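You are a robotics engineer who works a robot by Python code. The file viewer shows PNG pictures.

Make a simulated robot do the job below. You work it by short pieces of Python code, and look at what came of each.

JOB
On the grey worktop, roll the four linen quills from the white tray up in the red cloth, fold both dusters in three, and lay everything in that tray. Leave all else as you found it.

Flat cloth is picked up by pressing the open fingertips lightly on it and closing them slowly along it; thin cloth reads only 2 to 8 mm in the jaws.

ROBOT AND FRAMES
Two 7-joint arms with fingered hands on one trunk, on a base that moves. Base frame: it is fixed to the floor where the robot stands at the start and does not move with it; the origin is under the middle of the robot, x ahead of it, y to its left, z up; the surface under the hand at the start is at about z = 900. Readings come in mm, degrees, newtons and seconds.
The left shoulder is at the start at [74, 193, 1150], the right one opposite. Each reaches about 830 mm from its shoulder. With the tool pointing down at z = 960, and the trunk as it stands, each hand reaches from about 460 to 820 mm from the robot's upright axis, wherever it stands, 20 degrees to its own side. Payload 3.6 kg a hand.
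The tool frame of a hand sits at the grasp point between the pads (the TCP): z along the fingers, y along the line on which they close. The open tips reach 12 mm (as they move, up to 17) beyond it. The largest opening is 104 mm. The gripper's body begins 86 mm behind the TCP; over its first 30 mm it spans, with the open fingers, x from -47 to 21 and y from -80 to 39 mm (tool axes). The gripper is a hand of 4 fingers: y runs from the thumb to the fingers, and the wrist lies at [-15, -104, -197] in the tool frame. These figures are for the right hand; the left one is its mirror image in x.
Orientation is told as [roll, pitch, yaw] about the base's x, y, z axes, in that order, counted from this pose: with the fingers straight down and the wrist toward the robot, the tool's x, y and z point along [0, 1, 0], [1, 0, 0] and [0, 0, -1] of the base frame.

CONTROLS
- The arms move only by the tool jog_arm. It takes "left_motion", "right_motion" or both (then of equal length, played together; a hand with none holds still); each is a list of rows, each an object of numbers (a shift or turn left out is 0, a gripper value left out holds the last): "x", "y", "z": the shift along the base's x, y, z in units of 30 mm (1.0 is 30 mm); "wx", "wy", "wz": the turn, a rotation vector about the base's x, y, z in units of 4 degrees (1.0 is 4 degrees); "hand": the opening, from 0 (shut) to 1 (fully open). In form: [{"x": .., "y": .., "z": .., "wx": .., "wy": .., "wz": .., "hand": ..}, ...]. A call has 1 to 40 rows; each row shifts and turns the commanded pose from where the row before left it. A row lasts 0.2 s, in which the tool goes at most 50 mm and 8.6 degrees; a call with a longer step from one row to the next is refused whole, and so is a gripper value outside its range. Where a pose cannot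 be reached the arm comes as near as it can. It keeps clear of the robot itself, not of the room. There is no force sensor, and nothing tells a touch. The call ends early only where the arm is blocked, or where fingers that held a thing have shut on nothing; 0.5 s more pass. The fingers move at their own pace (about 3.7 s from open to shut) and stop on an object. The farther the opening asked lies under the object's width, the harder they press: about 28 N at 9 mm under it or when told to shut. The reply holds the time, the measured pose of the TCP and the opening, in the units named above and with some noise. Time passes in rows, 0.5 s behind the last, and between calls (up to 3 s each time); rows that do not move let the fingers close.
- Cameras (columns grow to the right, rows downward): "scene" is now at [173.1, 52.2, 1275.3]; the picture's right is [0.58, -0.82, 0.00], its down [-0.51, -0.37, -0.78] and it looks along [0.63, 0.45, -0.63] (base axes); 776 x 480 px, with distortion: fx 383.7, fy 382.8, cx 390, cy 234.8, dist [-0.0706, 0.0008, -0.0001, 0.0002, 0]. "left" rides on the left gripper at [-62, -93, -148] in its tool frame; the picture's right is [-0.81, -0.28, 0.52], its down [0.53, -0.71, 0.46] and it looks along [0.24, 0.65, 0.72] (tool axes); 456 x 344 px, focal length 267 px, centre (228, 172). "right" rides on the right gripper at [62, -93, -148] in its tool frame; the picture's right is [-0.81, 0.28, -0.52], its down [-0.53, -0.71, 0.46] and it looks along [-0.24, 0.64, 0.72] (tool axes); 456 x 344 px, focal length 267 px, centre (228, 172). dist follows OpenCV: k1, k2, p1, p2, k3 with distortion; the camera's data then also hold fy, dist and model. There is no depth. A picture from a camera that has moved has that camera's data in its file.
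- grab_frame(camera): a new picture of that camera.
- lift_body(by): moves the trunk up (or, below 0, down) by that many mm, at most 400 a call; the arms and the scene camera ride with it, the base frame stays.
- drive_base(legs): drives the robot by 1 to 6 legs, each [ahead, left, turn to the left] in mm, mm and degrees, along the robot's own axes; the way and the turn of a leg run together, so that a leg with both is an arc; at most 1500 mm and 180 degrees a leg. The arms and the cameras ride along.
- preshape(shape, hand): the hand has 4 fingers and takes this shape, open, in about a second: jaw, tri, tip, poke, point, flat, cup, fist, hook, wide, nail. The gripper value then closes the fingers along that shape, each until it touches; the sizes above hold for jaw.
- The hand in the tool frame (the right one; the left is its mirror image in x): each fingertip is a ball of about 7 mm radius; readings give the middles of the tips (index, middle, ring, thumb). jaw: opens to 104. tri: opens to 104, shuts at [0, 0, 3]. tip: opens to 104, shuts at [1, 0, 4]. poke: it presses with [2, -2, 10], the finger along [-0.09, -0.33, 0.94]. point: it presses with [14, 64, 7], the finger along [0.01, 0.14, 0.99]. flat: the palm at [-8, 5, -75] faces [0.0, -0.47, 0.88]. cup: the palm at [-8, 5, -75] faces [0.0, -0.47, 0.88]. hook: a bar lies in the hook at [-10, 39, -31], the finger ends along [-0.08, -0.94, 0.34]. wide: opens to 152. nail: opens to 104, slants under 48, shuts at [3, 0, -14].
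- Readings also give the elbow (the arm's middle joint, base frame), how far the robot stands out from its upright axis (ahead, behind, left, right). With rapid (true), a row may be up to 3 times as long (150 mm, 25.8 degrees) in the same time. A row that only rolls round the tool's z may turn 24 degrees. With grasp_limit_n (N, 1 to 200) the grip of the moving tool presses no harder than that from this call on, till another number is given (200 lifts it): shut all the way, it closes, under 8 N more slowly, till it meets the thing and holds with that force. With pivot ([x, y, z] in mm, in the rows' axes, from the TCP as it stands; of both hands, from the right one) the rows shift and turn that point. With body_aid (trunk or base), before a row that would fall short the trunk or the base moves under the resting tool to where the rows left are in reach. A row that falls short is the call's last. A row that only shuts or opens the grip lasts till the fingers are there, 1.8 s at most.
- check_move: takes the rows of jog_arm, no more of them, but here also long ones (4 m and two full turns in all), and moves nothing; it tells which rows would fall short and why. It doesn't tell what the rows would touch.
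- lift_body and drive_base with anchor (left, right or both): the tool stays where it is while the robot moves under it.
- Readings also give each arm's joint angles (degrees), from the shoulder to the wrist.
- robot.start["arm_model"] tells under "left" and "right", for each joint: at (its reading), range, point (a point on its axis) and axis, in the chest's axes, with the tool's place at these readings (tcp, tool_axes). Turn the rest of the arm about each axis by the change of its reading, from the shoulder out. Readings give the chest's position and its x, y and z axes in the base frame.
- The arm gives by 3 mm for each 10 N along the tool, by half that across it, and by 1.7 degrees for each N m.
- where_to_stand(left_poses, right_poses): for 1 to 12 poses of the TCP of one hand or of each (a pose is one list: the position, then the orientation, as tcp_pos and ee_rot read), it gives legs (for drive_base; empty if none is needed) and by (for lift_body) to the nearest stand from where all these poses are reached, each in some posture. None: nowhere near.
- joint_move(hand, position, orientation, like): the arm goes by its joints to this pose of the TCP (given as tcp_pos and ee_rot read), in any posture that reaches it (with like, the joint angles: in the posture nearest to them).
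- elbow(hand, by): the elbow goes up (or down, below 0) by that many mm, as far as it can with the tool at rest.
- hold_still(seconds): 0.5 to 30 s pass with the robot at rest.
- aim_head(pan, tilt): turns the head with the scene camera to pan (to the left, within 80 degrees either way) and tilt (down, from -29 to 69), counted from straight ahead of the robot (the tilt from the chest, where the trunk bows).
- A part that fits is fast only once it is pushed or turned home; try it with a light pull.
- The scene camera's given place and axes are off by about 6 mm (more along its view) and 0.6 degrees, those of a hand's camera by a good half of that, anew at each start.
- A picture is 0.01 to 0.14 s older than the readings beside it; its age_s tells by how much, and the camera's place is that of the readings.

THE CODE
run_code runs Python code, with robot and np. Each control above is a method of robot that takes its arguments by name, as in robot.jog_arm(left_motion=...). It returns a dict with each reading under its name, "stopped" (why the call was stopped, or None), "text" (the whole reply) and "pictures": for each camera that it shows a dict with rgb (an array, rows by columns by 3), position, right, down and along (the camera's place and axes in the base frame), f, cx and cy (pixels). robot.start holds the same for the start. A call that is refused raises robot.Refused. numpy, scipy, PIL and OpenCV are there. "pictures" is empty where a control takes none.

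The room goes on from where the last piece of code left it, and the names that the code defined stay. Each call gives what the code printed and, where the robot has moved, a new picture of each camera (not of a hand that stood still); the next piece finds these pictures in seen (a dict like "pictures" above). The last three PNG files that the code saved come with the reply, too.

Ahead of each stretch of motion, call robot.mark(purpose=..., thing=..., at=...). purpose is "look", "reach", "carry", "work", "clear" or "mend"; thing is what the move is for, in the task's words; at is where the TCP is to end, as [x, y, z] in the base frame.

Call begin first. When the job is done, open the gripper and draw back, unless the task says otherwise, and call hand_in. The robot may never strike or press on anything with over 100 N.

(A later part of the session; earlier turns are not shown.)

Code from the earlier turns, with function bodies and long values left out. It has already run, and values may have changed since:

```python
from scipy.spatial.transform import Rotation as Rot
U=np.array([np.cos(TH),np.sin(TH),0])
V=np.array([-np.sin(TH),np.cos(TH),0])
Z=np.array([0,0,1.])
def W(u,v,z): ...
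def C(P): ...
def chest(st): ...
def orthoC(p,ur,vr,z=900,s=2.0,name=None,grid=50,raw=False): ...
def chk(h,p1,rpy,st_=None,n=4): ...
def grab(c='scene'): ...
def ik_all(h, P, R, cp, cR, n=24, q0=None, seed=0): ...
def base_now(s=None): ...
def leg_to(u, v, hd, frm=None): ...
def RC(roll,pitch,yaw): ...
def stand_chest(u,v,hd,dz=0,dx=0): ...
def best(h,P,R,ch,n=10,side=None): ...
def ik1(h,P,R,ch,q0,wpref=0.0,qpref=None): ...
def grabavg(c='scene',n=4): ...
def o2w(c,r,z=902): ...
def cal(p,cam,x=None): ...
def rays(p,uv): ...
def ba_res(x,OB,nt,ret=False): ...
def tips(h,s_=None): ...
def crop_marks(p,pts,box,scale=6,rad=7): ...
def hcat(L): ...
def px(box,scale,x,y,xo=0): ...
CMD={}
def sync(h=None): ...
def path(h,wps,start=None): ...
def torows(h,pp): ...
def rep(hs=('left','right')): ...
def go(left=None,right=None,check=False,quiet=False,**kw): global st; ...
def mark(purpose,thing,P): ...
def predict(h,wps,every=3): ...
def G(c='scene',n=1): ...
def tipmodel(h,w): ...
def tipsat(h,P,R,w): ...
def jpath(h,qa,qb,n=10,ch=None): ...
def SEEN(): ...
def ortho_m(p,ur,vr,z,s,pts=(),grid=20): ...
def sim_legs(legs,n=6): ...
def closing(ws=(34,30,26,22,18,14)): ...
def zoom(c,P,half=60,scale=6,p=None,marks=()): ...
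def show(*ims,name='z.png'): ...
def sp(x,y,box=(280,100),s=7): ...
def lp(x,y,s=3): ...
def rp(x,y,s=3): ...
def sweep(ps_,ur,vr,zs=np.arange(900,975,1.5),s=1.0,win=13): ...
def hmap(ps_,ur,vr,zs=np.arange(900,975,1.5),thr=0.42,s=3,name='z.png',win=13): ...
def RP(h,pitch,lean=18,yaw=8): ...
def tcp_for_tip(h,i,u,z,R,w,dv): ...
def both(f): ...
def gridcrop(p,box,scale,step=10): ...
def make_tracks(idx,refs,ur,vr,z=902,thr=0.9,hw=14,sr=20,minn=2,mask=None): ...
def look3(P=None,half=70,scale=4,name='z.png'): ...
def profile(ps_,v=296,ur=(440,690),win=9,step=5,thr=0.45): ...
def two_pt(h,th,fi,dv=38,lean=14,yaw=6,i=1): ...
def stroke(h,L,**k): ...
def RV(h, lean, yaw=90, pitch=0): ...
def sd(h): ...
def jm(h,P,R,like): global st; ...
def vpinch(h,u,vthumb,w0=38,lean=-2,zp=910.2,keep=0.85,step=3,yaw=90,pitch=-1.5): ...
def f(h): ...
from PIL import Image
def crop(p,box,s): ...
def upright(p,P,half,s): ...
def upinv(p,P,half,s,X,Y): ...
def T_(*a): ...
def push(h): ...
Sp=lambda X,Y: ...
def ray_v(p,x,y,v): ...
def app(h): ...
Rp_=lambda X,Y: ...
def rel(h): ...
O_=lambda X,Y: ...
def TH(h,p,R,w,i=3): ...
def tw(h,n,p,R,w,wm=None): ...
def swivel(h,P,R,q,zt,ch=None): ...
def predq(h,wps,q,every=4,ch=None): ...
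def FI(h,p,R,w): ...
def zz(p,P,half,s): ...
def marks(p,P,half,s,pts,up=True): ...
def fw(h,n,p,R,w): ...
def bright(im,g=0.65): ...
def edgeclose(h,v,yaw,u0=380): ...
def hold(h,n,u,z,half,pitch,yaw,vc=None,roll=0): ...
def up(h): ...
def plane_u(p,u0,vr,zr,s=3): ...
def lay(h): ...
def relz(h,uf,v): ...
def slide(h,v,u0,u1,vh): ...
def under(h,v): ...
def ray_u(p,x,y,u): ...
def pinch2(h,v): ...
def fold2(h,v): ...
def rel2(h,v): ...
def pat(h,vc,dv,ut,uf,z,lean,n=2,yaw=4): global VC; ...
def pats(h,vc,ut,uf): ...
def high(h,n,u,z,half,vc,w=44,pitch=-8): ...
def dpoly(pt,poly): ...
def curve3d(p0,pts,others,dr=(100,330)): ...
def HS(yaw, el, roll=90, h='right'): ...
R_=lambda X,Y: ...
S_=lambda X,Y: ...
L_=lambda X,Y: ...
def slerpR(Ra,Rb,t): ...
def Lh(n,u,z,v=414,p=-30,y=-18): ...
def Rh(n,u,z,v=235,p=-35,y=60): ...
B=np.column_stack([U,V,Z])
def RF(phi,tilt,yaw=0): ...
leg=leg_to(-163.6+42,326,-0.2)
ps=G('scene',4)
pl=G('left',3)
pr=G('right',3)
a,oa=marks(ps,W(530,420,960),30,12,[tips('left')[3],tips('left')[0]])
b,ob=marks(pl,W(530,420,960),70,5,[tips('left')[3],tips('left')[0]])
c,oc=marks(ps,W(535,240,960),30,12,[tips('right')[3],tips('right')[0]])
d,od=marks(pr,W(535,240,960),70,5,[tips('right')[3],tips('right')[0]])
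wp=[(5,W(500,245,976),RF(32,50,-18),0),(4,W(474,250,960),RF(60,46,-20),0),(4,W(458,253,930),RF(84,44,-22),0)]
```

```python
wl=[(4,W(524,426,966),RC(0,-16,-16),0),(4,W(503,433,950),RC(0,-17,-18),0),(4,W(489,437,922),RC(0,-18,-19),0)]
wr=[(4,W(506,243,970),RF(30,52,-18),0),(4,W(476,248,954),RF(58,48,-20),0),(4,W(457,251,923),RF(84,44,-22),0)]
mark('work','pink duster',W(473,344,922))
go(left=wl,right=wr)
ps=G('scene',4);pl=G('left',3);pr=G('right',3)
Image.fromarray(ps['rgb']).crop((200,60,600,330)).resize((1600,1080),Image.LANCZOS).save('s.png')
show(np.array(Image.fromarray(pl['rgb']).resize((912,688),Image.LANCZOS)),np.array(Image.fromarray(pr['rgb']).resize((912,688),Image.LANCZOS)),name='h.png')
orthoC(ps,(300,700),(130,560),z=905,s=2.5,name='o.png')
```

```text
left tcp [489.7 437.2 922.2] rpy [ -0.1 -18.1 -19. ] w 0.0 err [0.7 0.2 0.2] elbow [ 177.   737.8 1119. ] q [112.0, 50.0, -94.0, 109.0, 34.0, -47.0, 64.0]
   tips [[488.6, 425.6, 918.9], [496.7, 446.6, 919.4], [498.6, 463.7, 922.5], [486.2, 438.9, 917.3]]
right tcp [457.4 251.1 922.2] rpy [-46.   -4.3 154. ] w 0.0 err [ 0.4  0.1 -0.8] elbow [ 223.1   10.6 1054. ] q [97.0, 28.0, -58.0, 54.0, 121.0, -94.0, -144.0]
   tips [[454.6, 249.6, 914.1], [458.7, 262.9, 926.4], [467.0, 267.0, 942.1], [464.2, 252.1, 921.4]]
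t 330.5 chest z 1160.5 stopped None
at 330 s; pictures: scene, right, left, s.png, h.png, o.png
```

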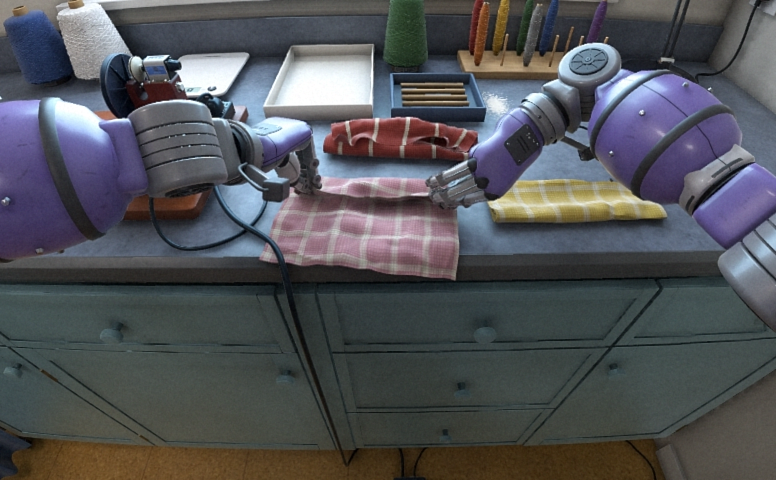

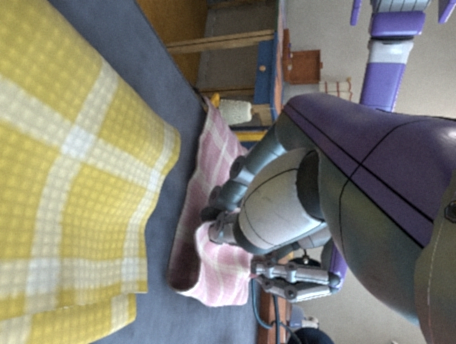

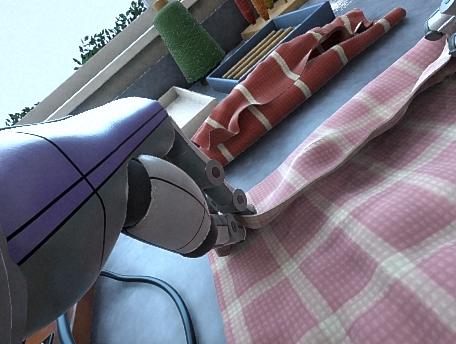

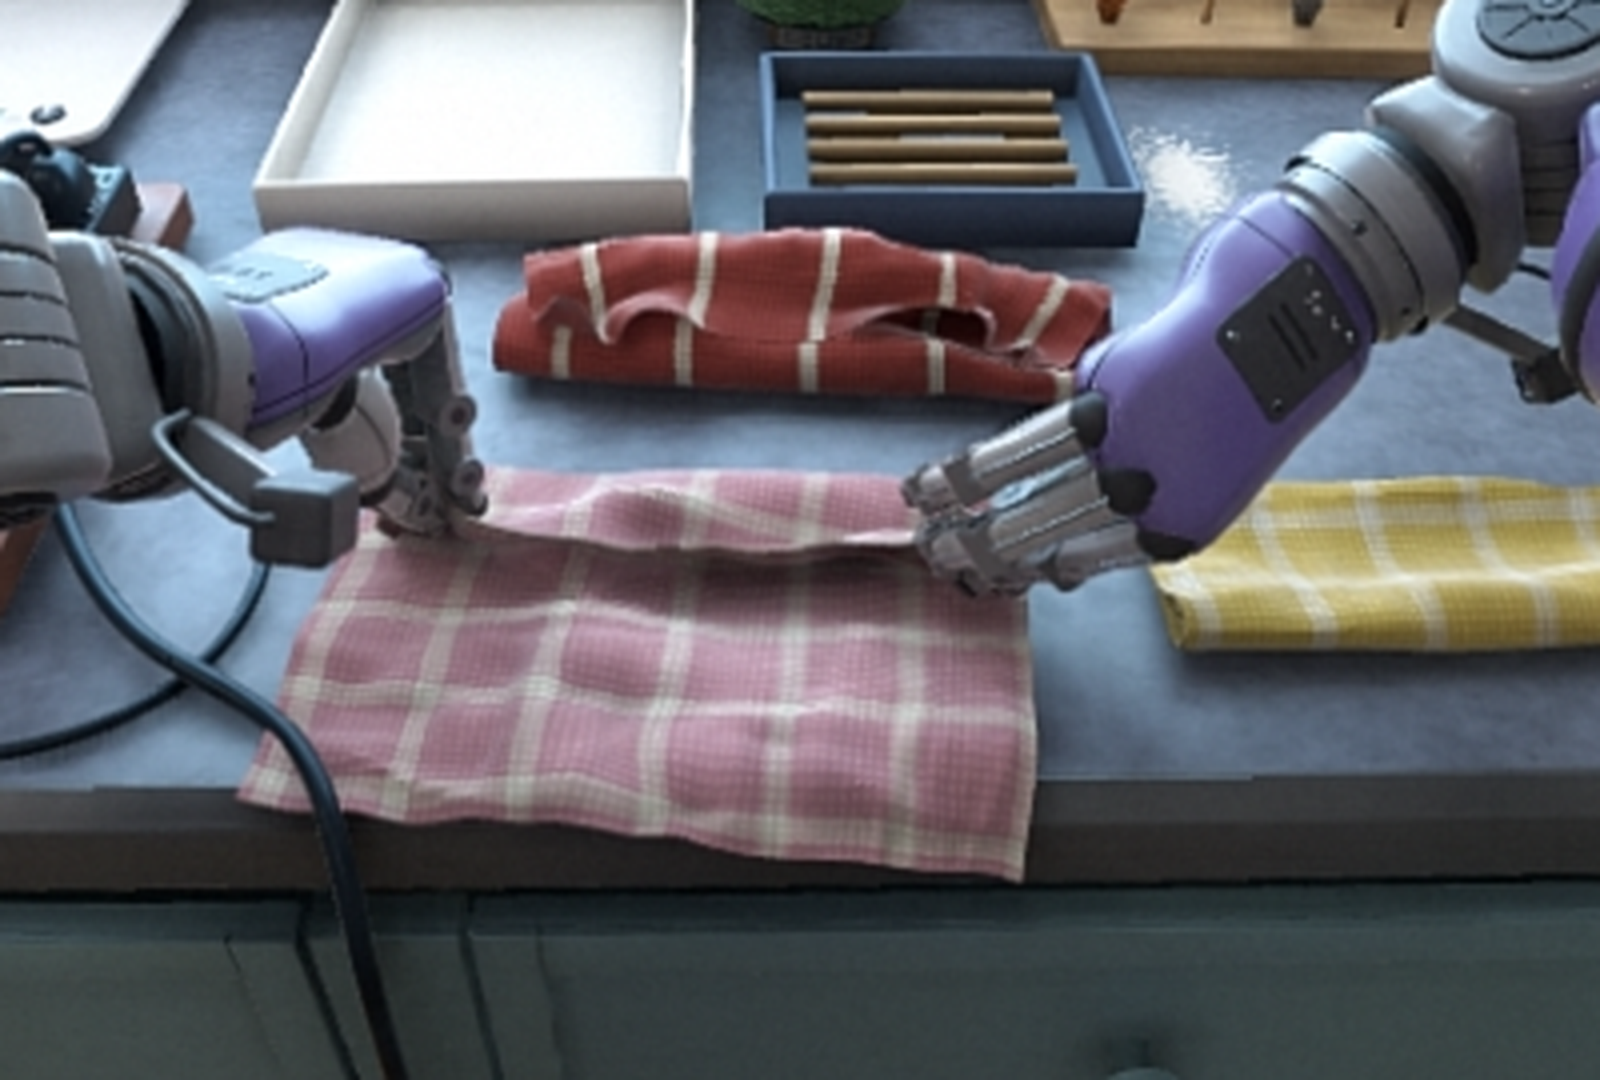

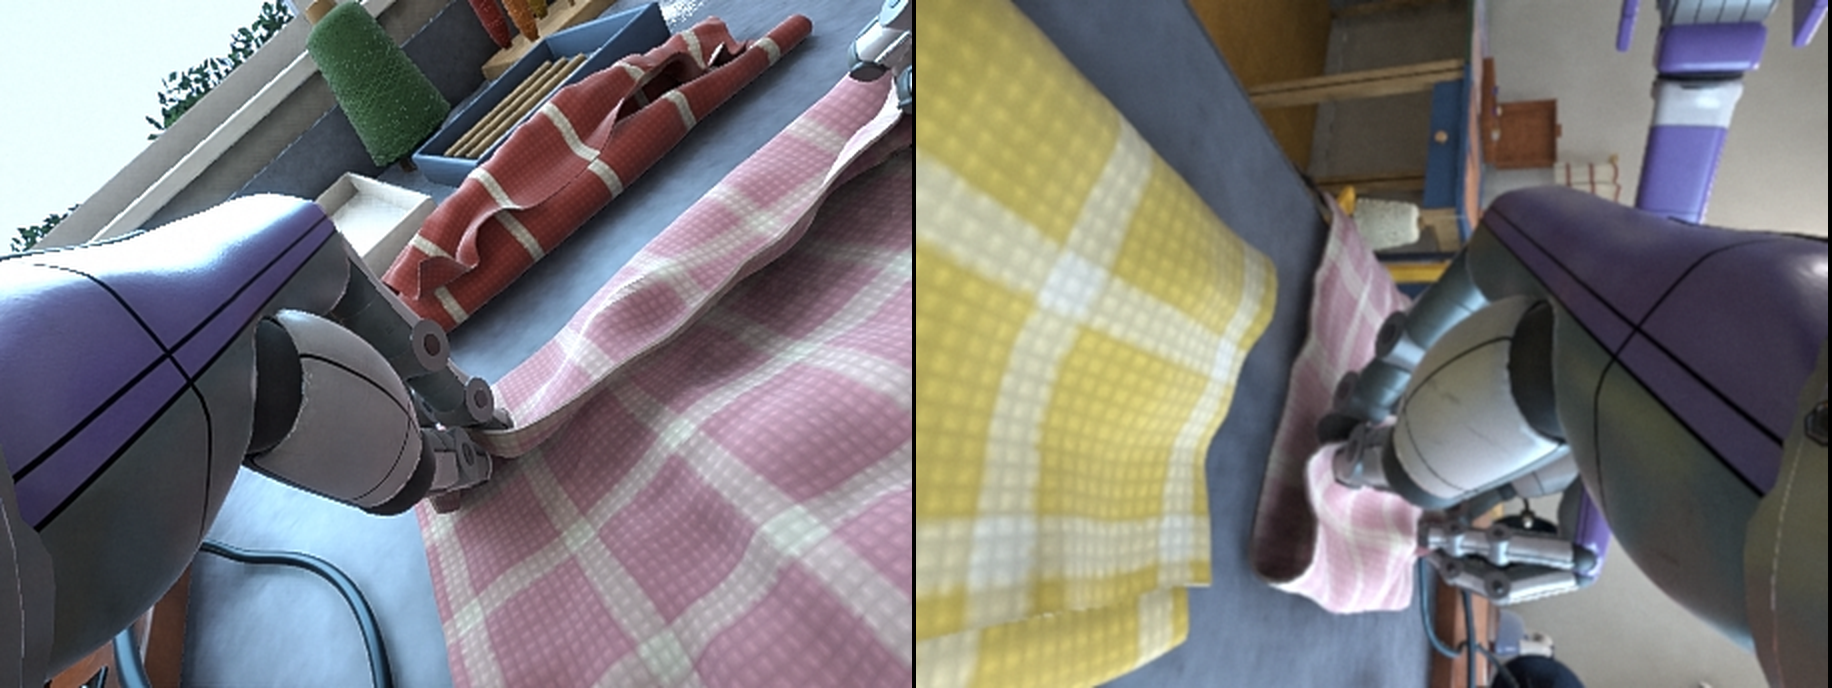

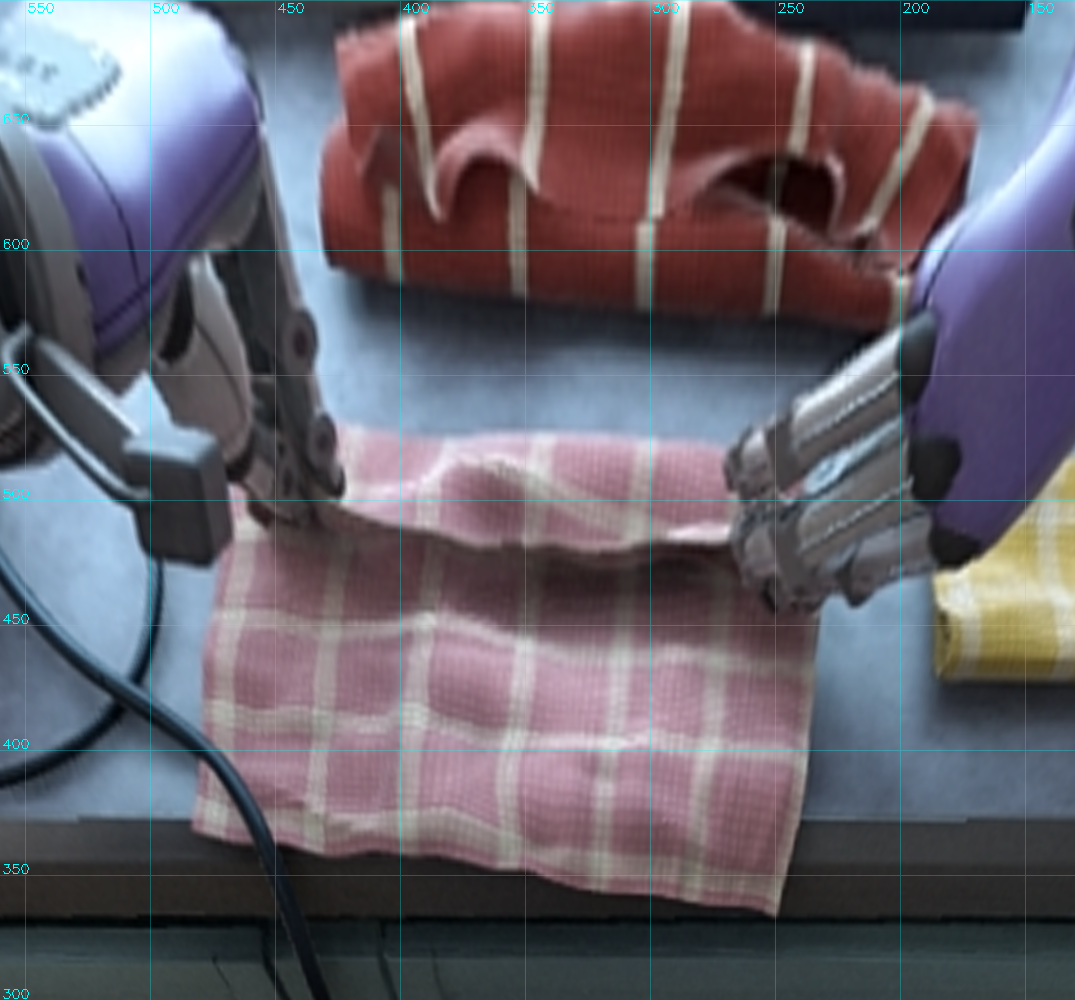

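```python
wl=[fw('left',2,(488,437,916),RC(0,-14,-18),0),fw('left',3,(486,438,915.5),RC(0,-4,-15),18),fw('left',3,(482,440,916),RC(0,3,-12),36),fw('left',2,(474,442,917),RC(0,3,-10),46)]
wr=[tw('right',2,(462,251,921),RF(82,45,-22),0),tw('right',3,(460,251,920),RF(76,47,-22),18),tw('right',3,(456,251,919),RF(72,49,-22),36),tw('right',2,(451,251,918),RF(72,49,-22),44)]
for h,w_ in (('left',wl),('right',wr)):
    for n,P,R,w in w_: print(h,C(P+tipmodel(h,w)@R.T).tolist())
go(left=wl,right=wr,check=True)
```

```text
left [[485.4, 428.9, 916.0], [490.6, 445.1, 916.0], [495.6, 460.3, 920.1], [473.2, 439.2, 913.3]]
left [[483.7, 429.9, 915.5], [488.3, 446.1, 915.5], [493.2, 461.2, 920.0], [454.1, 443.8, 914.8]]
left [[480.1, 431.8, 916.1], [483.9, 448.2, 915.9], [488.8, 463.1, 920.8], [433.0, 447.6, 920.7]]
left [[472.3, 433.8, 917.1], [475.7, 450.2, 916.9], [480.1, 465.3, 921.9], [415.2, 449.5, 922.4]]
right [[446.7, 255.0, 917.6], [453.4, 265.2, 929.5], [457.7, 272.6, 943.6], [462.0, 251.0, 921.0]]
right [[430.7, 265.7, 920.4], [438.8, 275.4, 931.5], [444.4, 282.2, 945.5], [460.0, 251.0, 920.0]]
right [[414.1, 277.5, 924.0], [423.2, 287.0, 934.4], [429.5, 293.4, 948.3], [456.0, 251.0, 919.0]]
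right [[403.1, 282.1, 924.5], [412.0, 291.6, 934.9], [418.3, 297.9, 948.8], [451.0, 251.0, 918.0]]
CHECK: every row is in reach
at 330 s; pictures: scene
```

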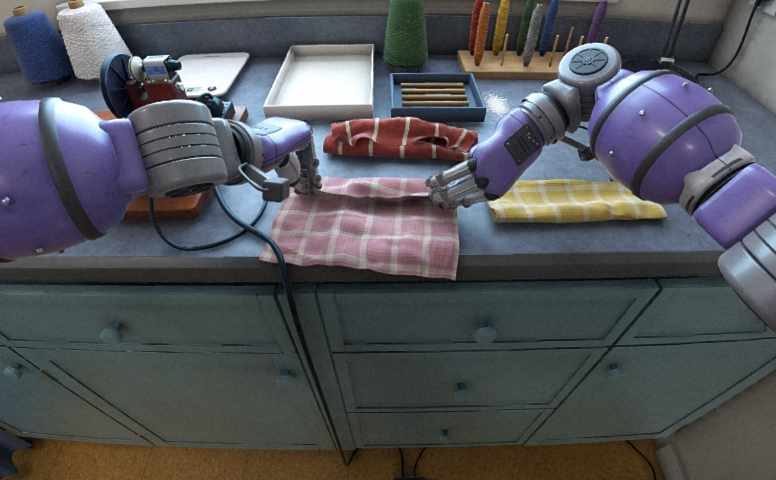

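```python
wl=[fw('left',2,(488,437,917),RC(0,-12,-18),0),fw('left',3,(486,438,916),RC(0,-2,-15),18),fw('left',3,(482,440,916),RC(0,3,-12),36),fw('left',2,(474,442,917),RC(0,2,-10),46)]
mark('work','pink duster',W(440,355,920))
go(left=wl,right=wr)
def look3(box=(200,60,600,330),ur=(300,700),vr=(130,560),z=905):
    global ps,pl,pr
    ps=G('scene',4);pl=G('left',3);pr=G('right',3)
    Image.fromarray(ps['rgb']).crop(box).resize((int((box[2]-box[0])*3.5),int((box[3]-box[1])*3.5)),Image.LANCZOS).save('s.png')
    show(np.array(Image.fromarray(pl['rgb']).resize((912,688),Image.LANCZOS)),np.array(Image.fromarray(pr['rgb']).resize((912,688),Image.LANCZOS)),name='h.png')
    orthoC(ps,ur,vr,z=z,s=2.5,name='o.png')
look3()
```

```text
left tcp [445.2 444.7 922.3] rpy [ 0.   2.  -9.8] w 45.2 err [ 0.4  0.2 -0.5] elbow [ 196.6  717.7 1156. ] q [121.0, 45.0, -98.0, 108.0, 59.0, -64.0, 62.0]
   tips [[474.0, 434.2, 916.7], [475.5, 450.1, 917.0], [480.6, 467.3, 920.5], [413.7, 449.4, 920.5]]
right tcp [428.3 265.7 925.6] rpy [-39.7 -12.  144.2] w 43.6 err [ 0.8 -0.6 -0.4] elbow [ 204.6  -16.3 1045. ] q [93.0, 33.0, -59.0, 68.0, 125.0, -85.0, -126.0]
   tips [[403.2, 281.6, 924.6], [412.3, 291.0, 935.4], [420.6, 298.0, 948.0], [452.8, 250.7, 917.1]]
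t 333.1 chest z 1161.7 stopped None
at 333 s; pictures: scene, right, left, s.png, h.png, o.png
```

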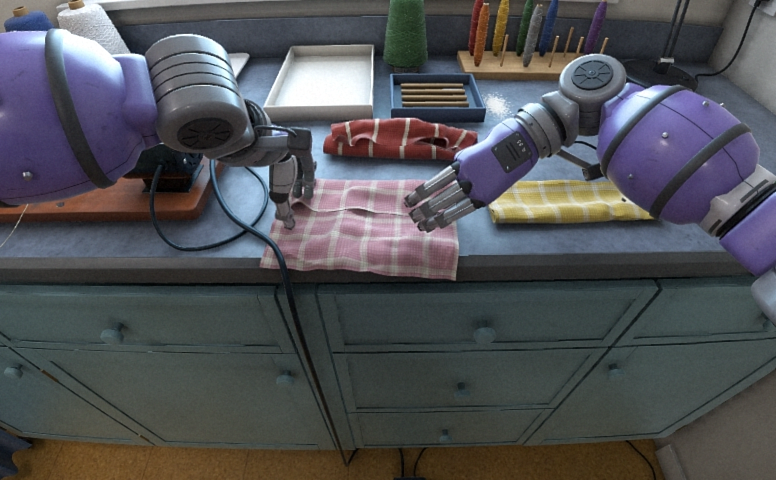

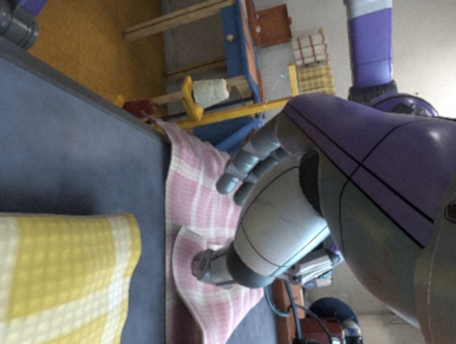

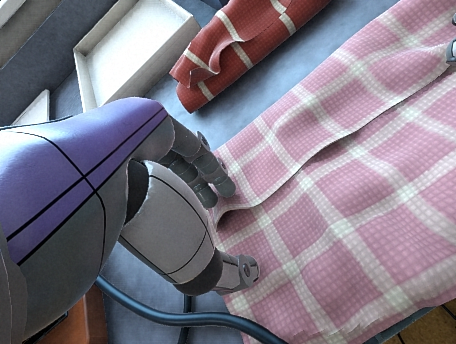

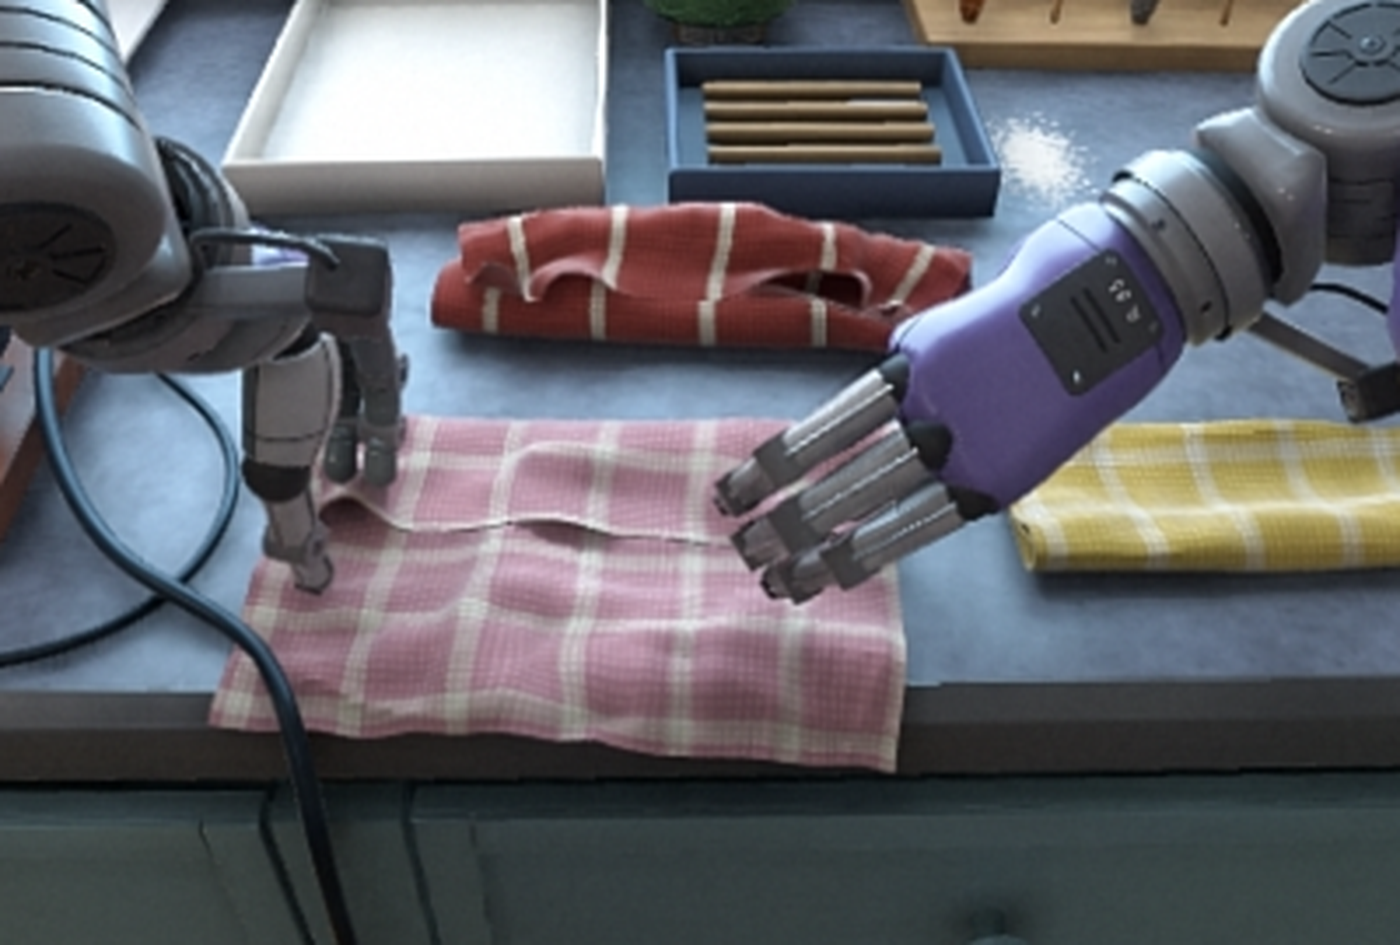

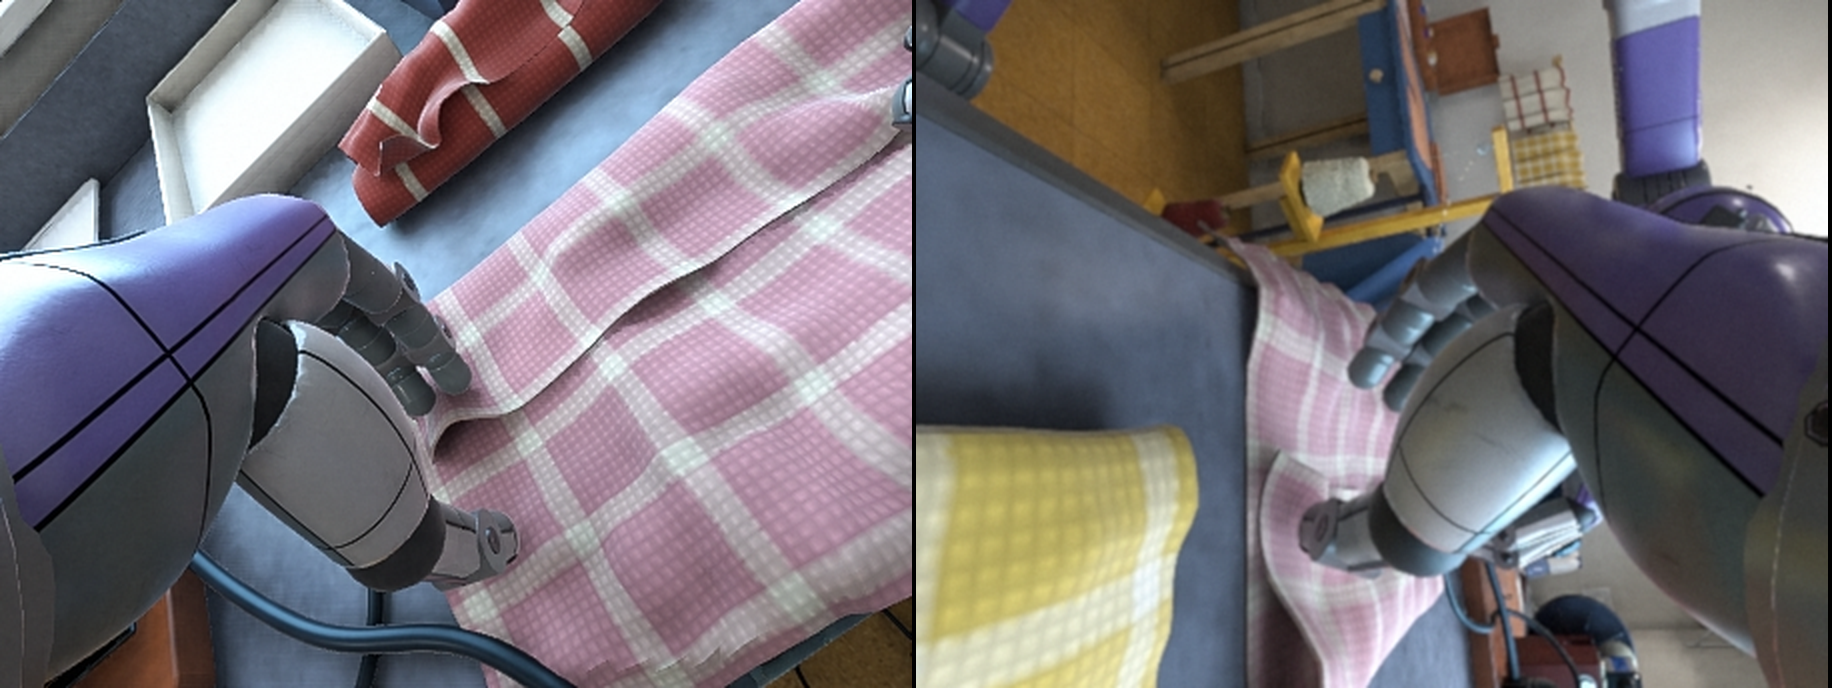

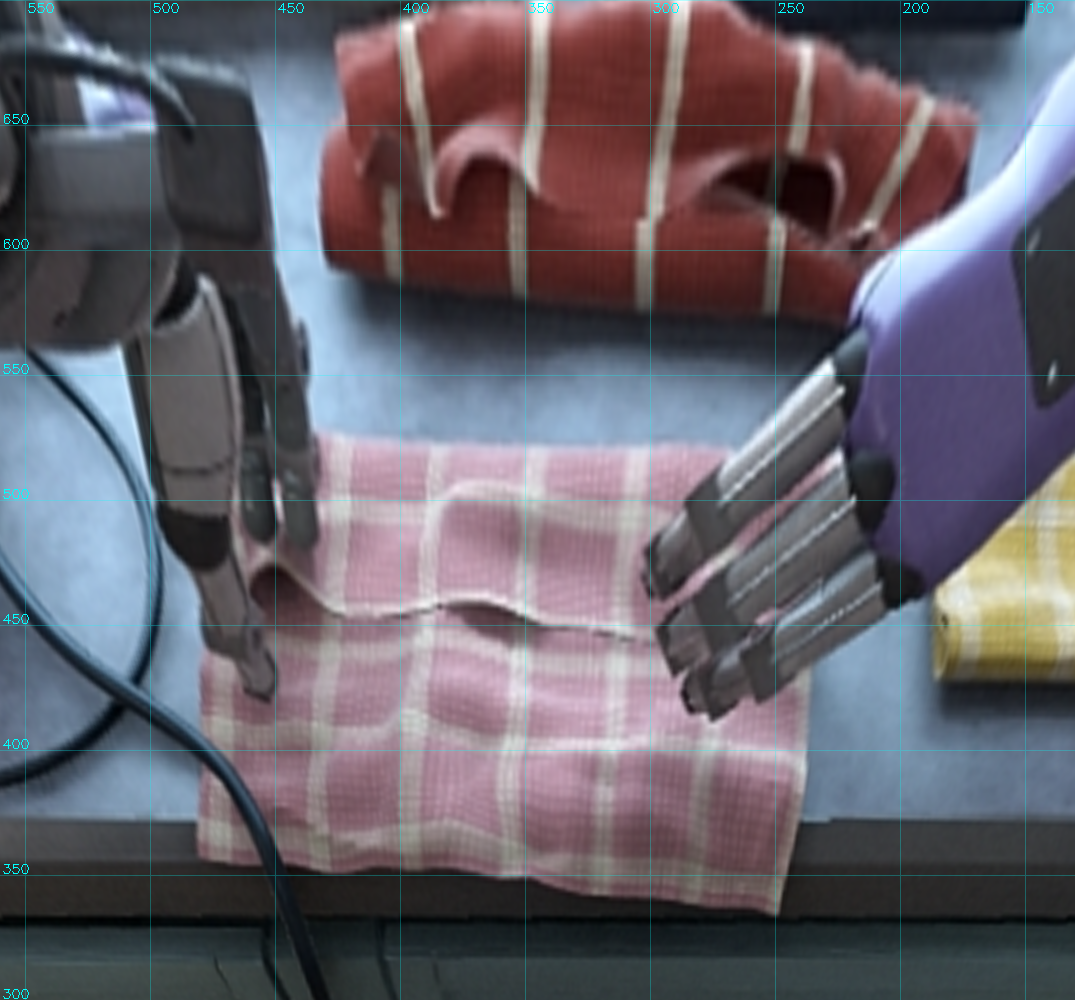

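```python
Rl=RC(0,-3,-10);Rr=RF(83,46,-22)
wl=[fw('left',2,(474,442,909),Rl,46),fw('left',1,(474,442,909),Rl,46),fw('left',4,(470,405,909),Rl,46),fw('left',1,(470,405,909),Rl,46),fw('left',3,(468,405,945),RC(0,-5,-10),50),
    fw('left',9,(425,410,965),RC(0,-24,-10),60),fw('left',9,(392,414,940),RC(0,-42,-10),60)]
wr=[tw('right',2,(453,251,909),Rr,44),tw('right',1,(453,251,909),Rr,44),tw('right',4,(458,213,909),Rr,44),tw('right',1,(458,213,909),Rr,44),tw('right',3,(456,215,945),RF(72,50,-22),50),
    fw('right',9,(425,235,972),RC(0,-32,74),60),fw('right',9,(392,218,940),RC(0,-42,10),60)]
for h,w_ in (('left',wl),('right',wr)):
    for n,P,R,w in w_: print(h,C(P+tipmodel(h,w)@R.T).tolist())
predict('right',wr,4);predict('left',wl,8)
go(left=wl,right=wr,check=True)
```

```text
left [[472.3, 433.8, 909.1], [475.7, 450.2, 908.9], [479.6, 465.4, 914.1], [415.0, 449.5, 908.2]]
left [[472.3, 433.8, 909.1], [475.7, 450.2, 908.9], [479.6, 465.4, 914.1], [415.0, 449.5, 908.2]]
left [[468.3, 396.8, 909.1], [471.7, 413.2, 908.9], [475.6, 428.4, 914.1], [411.0, 412.5, 908.2]]
left [[468.3, 396.8, 909.1], [471.7, 413.2, 908.9], [475.6, 428.4, 914.1], [411.0, 412.5, 908.2]]
left [[466.2, 396.8, 945.1], [469.8, 413.2, 944.9], [473.4, 428.6, 950.0], [405.1, 413.2, 941.8]]
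left [[423.1, 401.8, 964.9], [426.9, 418.2, 965.1], [428.9, 434.2, 969.8], [357.5, 419.0, 937.2]]
left [[390.1, 405.8, 939.8], [393.9, 422.2, 940.2], [394.4, 438.4, 944.4], [336.3, 420.9, 892.6]]
right [[400.7, 274.9, 908.5], [406.8, 285.6, 919.9], [410.0, 292.5, 934.5], [453.0, 251.0, 909.0]]
right [[400.7, 274.9, 908.5], [406.8, 285.6, 919.9], [410.0, 292.5, 934.5], [453.0, 251.0, 909.0]]
right [[405.7, 236.9, 908.5], [411.8, 247.6, 919.9], [415.0, 254.5, 934.5], [458.0, 213.0, 909.0]]
right [[405.7, 236.9, 908.5], [411.8, 247.6, 919.9], [415.0, 254.5, 934.5], [458.0, 213.0, 909.0]]
right [[403.4, 249.5, 952.5], [412.3, 259.4, 962.7], [418.9, 266.1, 976.4], [456.0, 215.0, 945.0]]
right [[416.8, 236.9, 971.9], [433.2, 233.1, 972.1], [448.2, 227.2, 976.7], [404.7, 174.8, 935.0]]
right [[390.1, 226.2, 939.8], [393.9, 209.8, 940.2], [394.4, 193.6, 944.4], [336.3, 211.1, 892.6]]
0 [426.9 263.7 917.2] [95.0, 34.0, -63.0, 68.0, 126.0, -85.0, -133.0] 0.0 elb [ 205.9  -18.4 1050.8] wr [ 472.    95.4 1057.5]
4 [429.1 243.7 913.5] [100.0, 36.0, -72.0, 66.0, 132.0, -86.0, -143.0] 0.0 elb [ 207.2  -27.7 1070.7] wr [ 476.1   78.7 1057.1]
8 [431.4 226.7 923.7] [102.0, 38.0, -74.0, 65.0, 135.0, -86.0, -140.0] 0.0 elb [ 204.7  -35.8 1080. ] wr [ 477.4   60.2 1065.9]
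12 [428.2 228.6 954.8] [97.0, 42.0, -64.0, 73.0, 134.0, -79.0, -114.0] 0.0 elb [ 187.5  -54.3 1068.7] wr [ 457.9   48.1 1083.5]
16 [421.  211.1 956.3] [89.0, 51.0, -59.0, 85.0, 134.0, -63.0, -88.0] 0.0 elb [ 146.2  -91.3 1055.3] wr [ 413.4   19.1 1070.7]
20 [410.2 203.8 955.9] [86.0, 62.0, -63.0, 103.0, 129.0, -36.0, -60.0] 0.0 elb [  98.4 -130.1 1070.4] wr [ 346.5   19.  1064.6]
24 [390.1 206.2 942.6] [51.0, 61.0, -35.0, 128.0, 37.0, -26.0, 25.0] 0.0 elb [  32.9 -131.5 1007.7] wr [ 238.9   70.  1035.5]
28 [362.  215.2 919. ] [27.0, 31.0, -25.0, 140.0, -16.0, -53.0, 40.0] 0.0 elb [-35.4 -15.8 877.3] wr [158.2 164.1 995.6]
end [27.0, 31.0, -25.0, 140.0, -16.0, -53.0, 40.0] [-35.4 -15.8 877.3] [158.2 164.1 995.6]
0 [444.6 444.6 915.4] [120.0, 46.0, -98.0, 110.0, 54.0, -63.0, 65.0] 0.0 elb [ 192.6  722.4 1150.1] wr [ 342.6  477.8 1111.8]
8 [439.9 407.7 920.9] [119.0, 41.0, -98.0, 112.0, 48.0, -66.0, 72.0] 0.0 elb [ 207.3  703.6 1147.6] wr [ 327.4  442.7 1111.1]
16 [406.  411.7 953.6] [117.0, 49.0, -97.0, 130.0, 29.0, -72.0, 84.0] 0.0 elb [ 182.4  733.5 1140.3] wr [ 251.6  454.1 1109.9]
24 [372.5 415.6 941.5] [104.0, 53.0, -100.0, 141.0, -5.0, -79.0, 93.0] 0.0 elb [ 157.9  749.6 1091.5] wr [ 181.1  464.5 1046.7]
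end [95.0, 53.0, -104.0, 140.0, -26.0, -80.0, 98.0] [ 144.1  750.2 1058.2] [158.2 467.9 995.8]
CHECK: every row is in reach
at 333 s; pictures: scene
```

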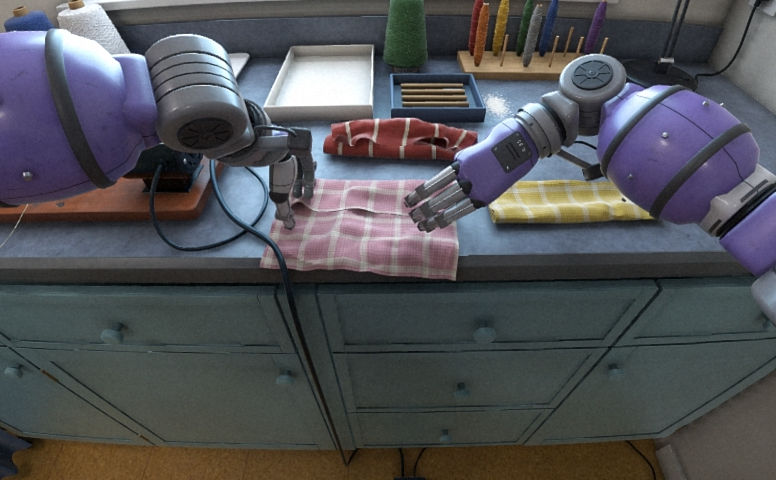

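```python
wl=wl[:5]+[fw('left',8,(432,409,968),RC(0,-20,-10),60),fw('left',7,(396,413,964),RC(0,-37,-10),60),fw('left',3,(390,414,942),RC(0,-42,-10),60)]
wr=wr[:5]+[fw('right',8,(428,238,974),RC(0,-30,82),60),fw('right',7,(394,222,966),RC(0,-38,28),60),fw('right',3,(390,218,942),RC(0,-42,10),60)]
for i,(P,R,w) in enumerate(path('right',wr)):
    if i>17: print(i,C(P+R@tipmodel('right',60)[3]),end=' ')
mark('work','pink duster',W(362,315,921))
go(left=wl,right=wr)
look3()
```

```text
18 [416.1 174.3 939.3] 19 [408.1 175.7 938.4] 20 [396.7 177.8 936.9] 21 [383.4 180.5 934.9] 22 [369.7 183.9 932.4] 23 [357.  187.8 929.5] 24 [346.7 192.1 926.2] 25 [340.3 196.7 922.6] 26 [337.2 201.  916.1] 27 [335.  205.9 906. ] 28 [334.3 211.1 894.6] left tcp [360.4 417.1 920.5] rpy [  0.1 -42.1 -10.1] w 58.1 err [ 0.4  0.3 -0.5] elbow [ 151.7  748.8 1069. ] q [99.0, 52.0, -108.0, 140.0, -25.0, -82.0, 100.0]
   tips [[388.8, 406.4, 942.1], [392.0, 422.8, 941.9], [392.5, 439.5, 945.2], [335.1, 421.7, 893.5]]
right tcp [361.2 214.5 920.8] rpy [  0.  -42.1   9.9] w 57.8 err [ 1.2 -0.7 -0.2] elbow [ 26.6 -88.7 944. ] q [44.0, 49.0, -47.0, 141.0, -24.0, -62.0, 67.0]
   tips [[390.3, 225.2, 941.8], [392.8, 209.2, 942.6], [394.2, 192.5, 945.4], [335.5, 209.5, 893.4]]
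t 339.8 chest z 1160.6 stopped None
at 340 s; pictures: scene, right, left, s.png, h.png, o.png
```

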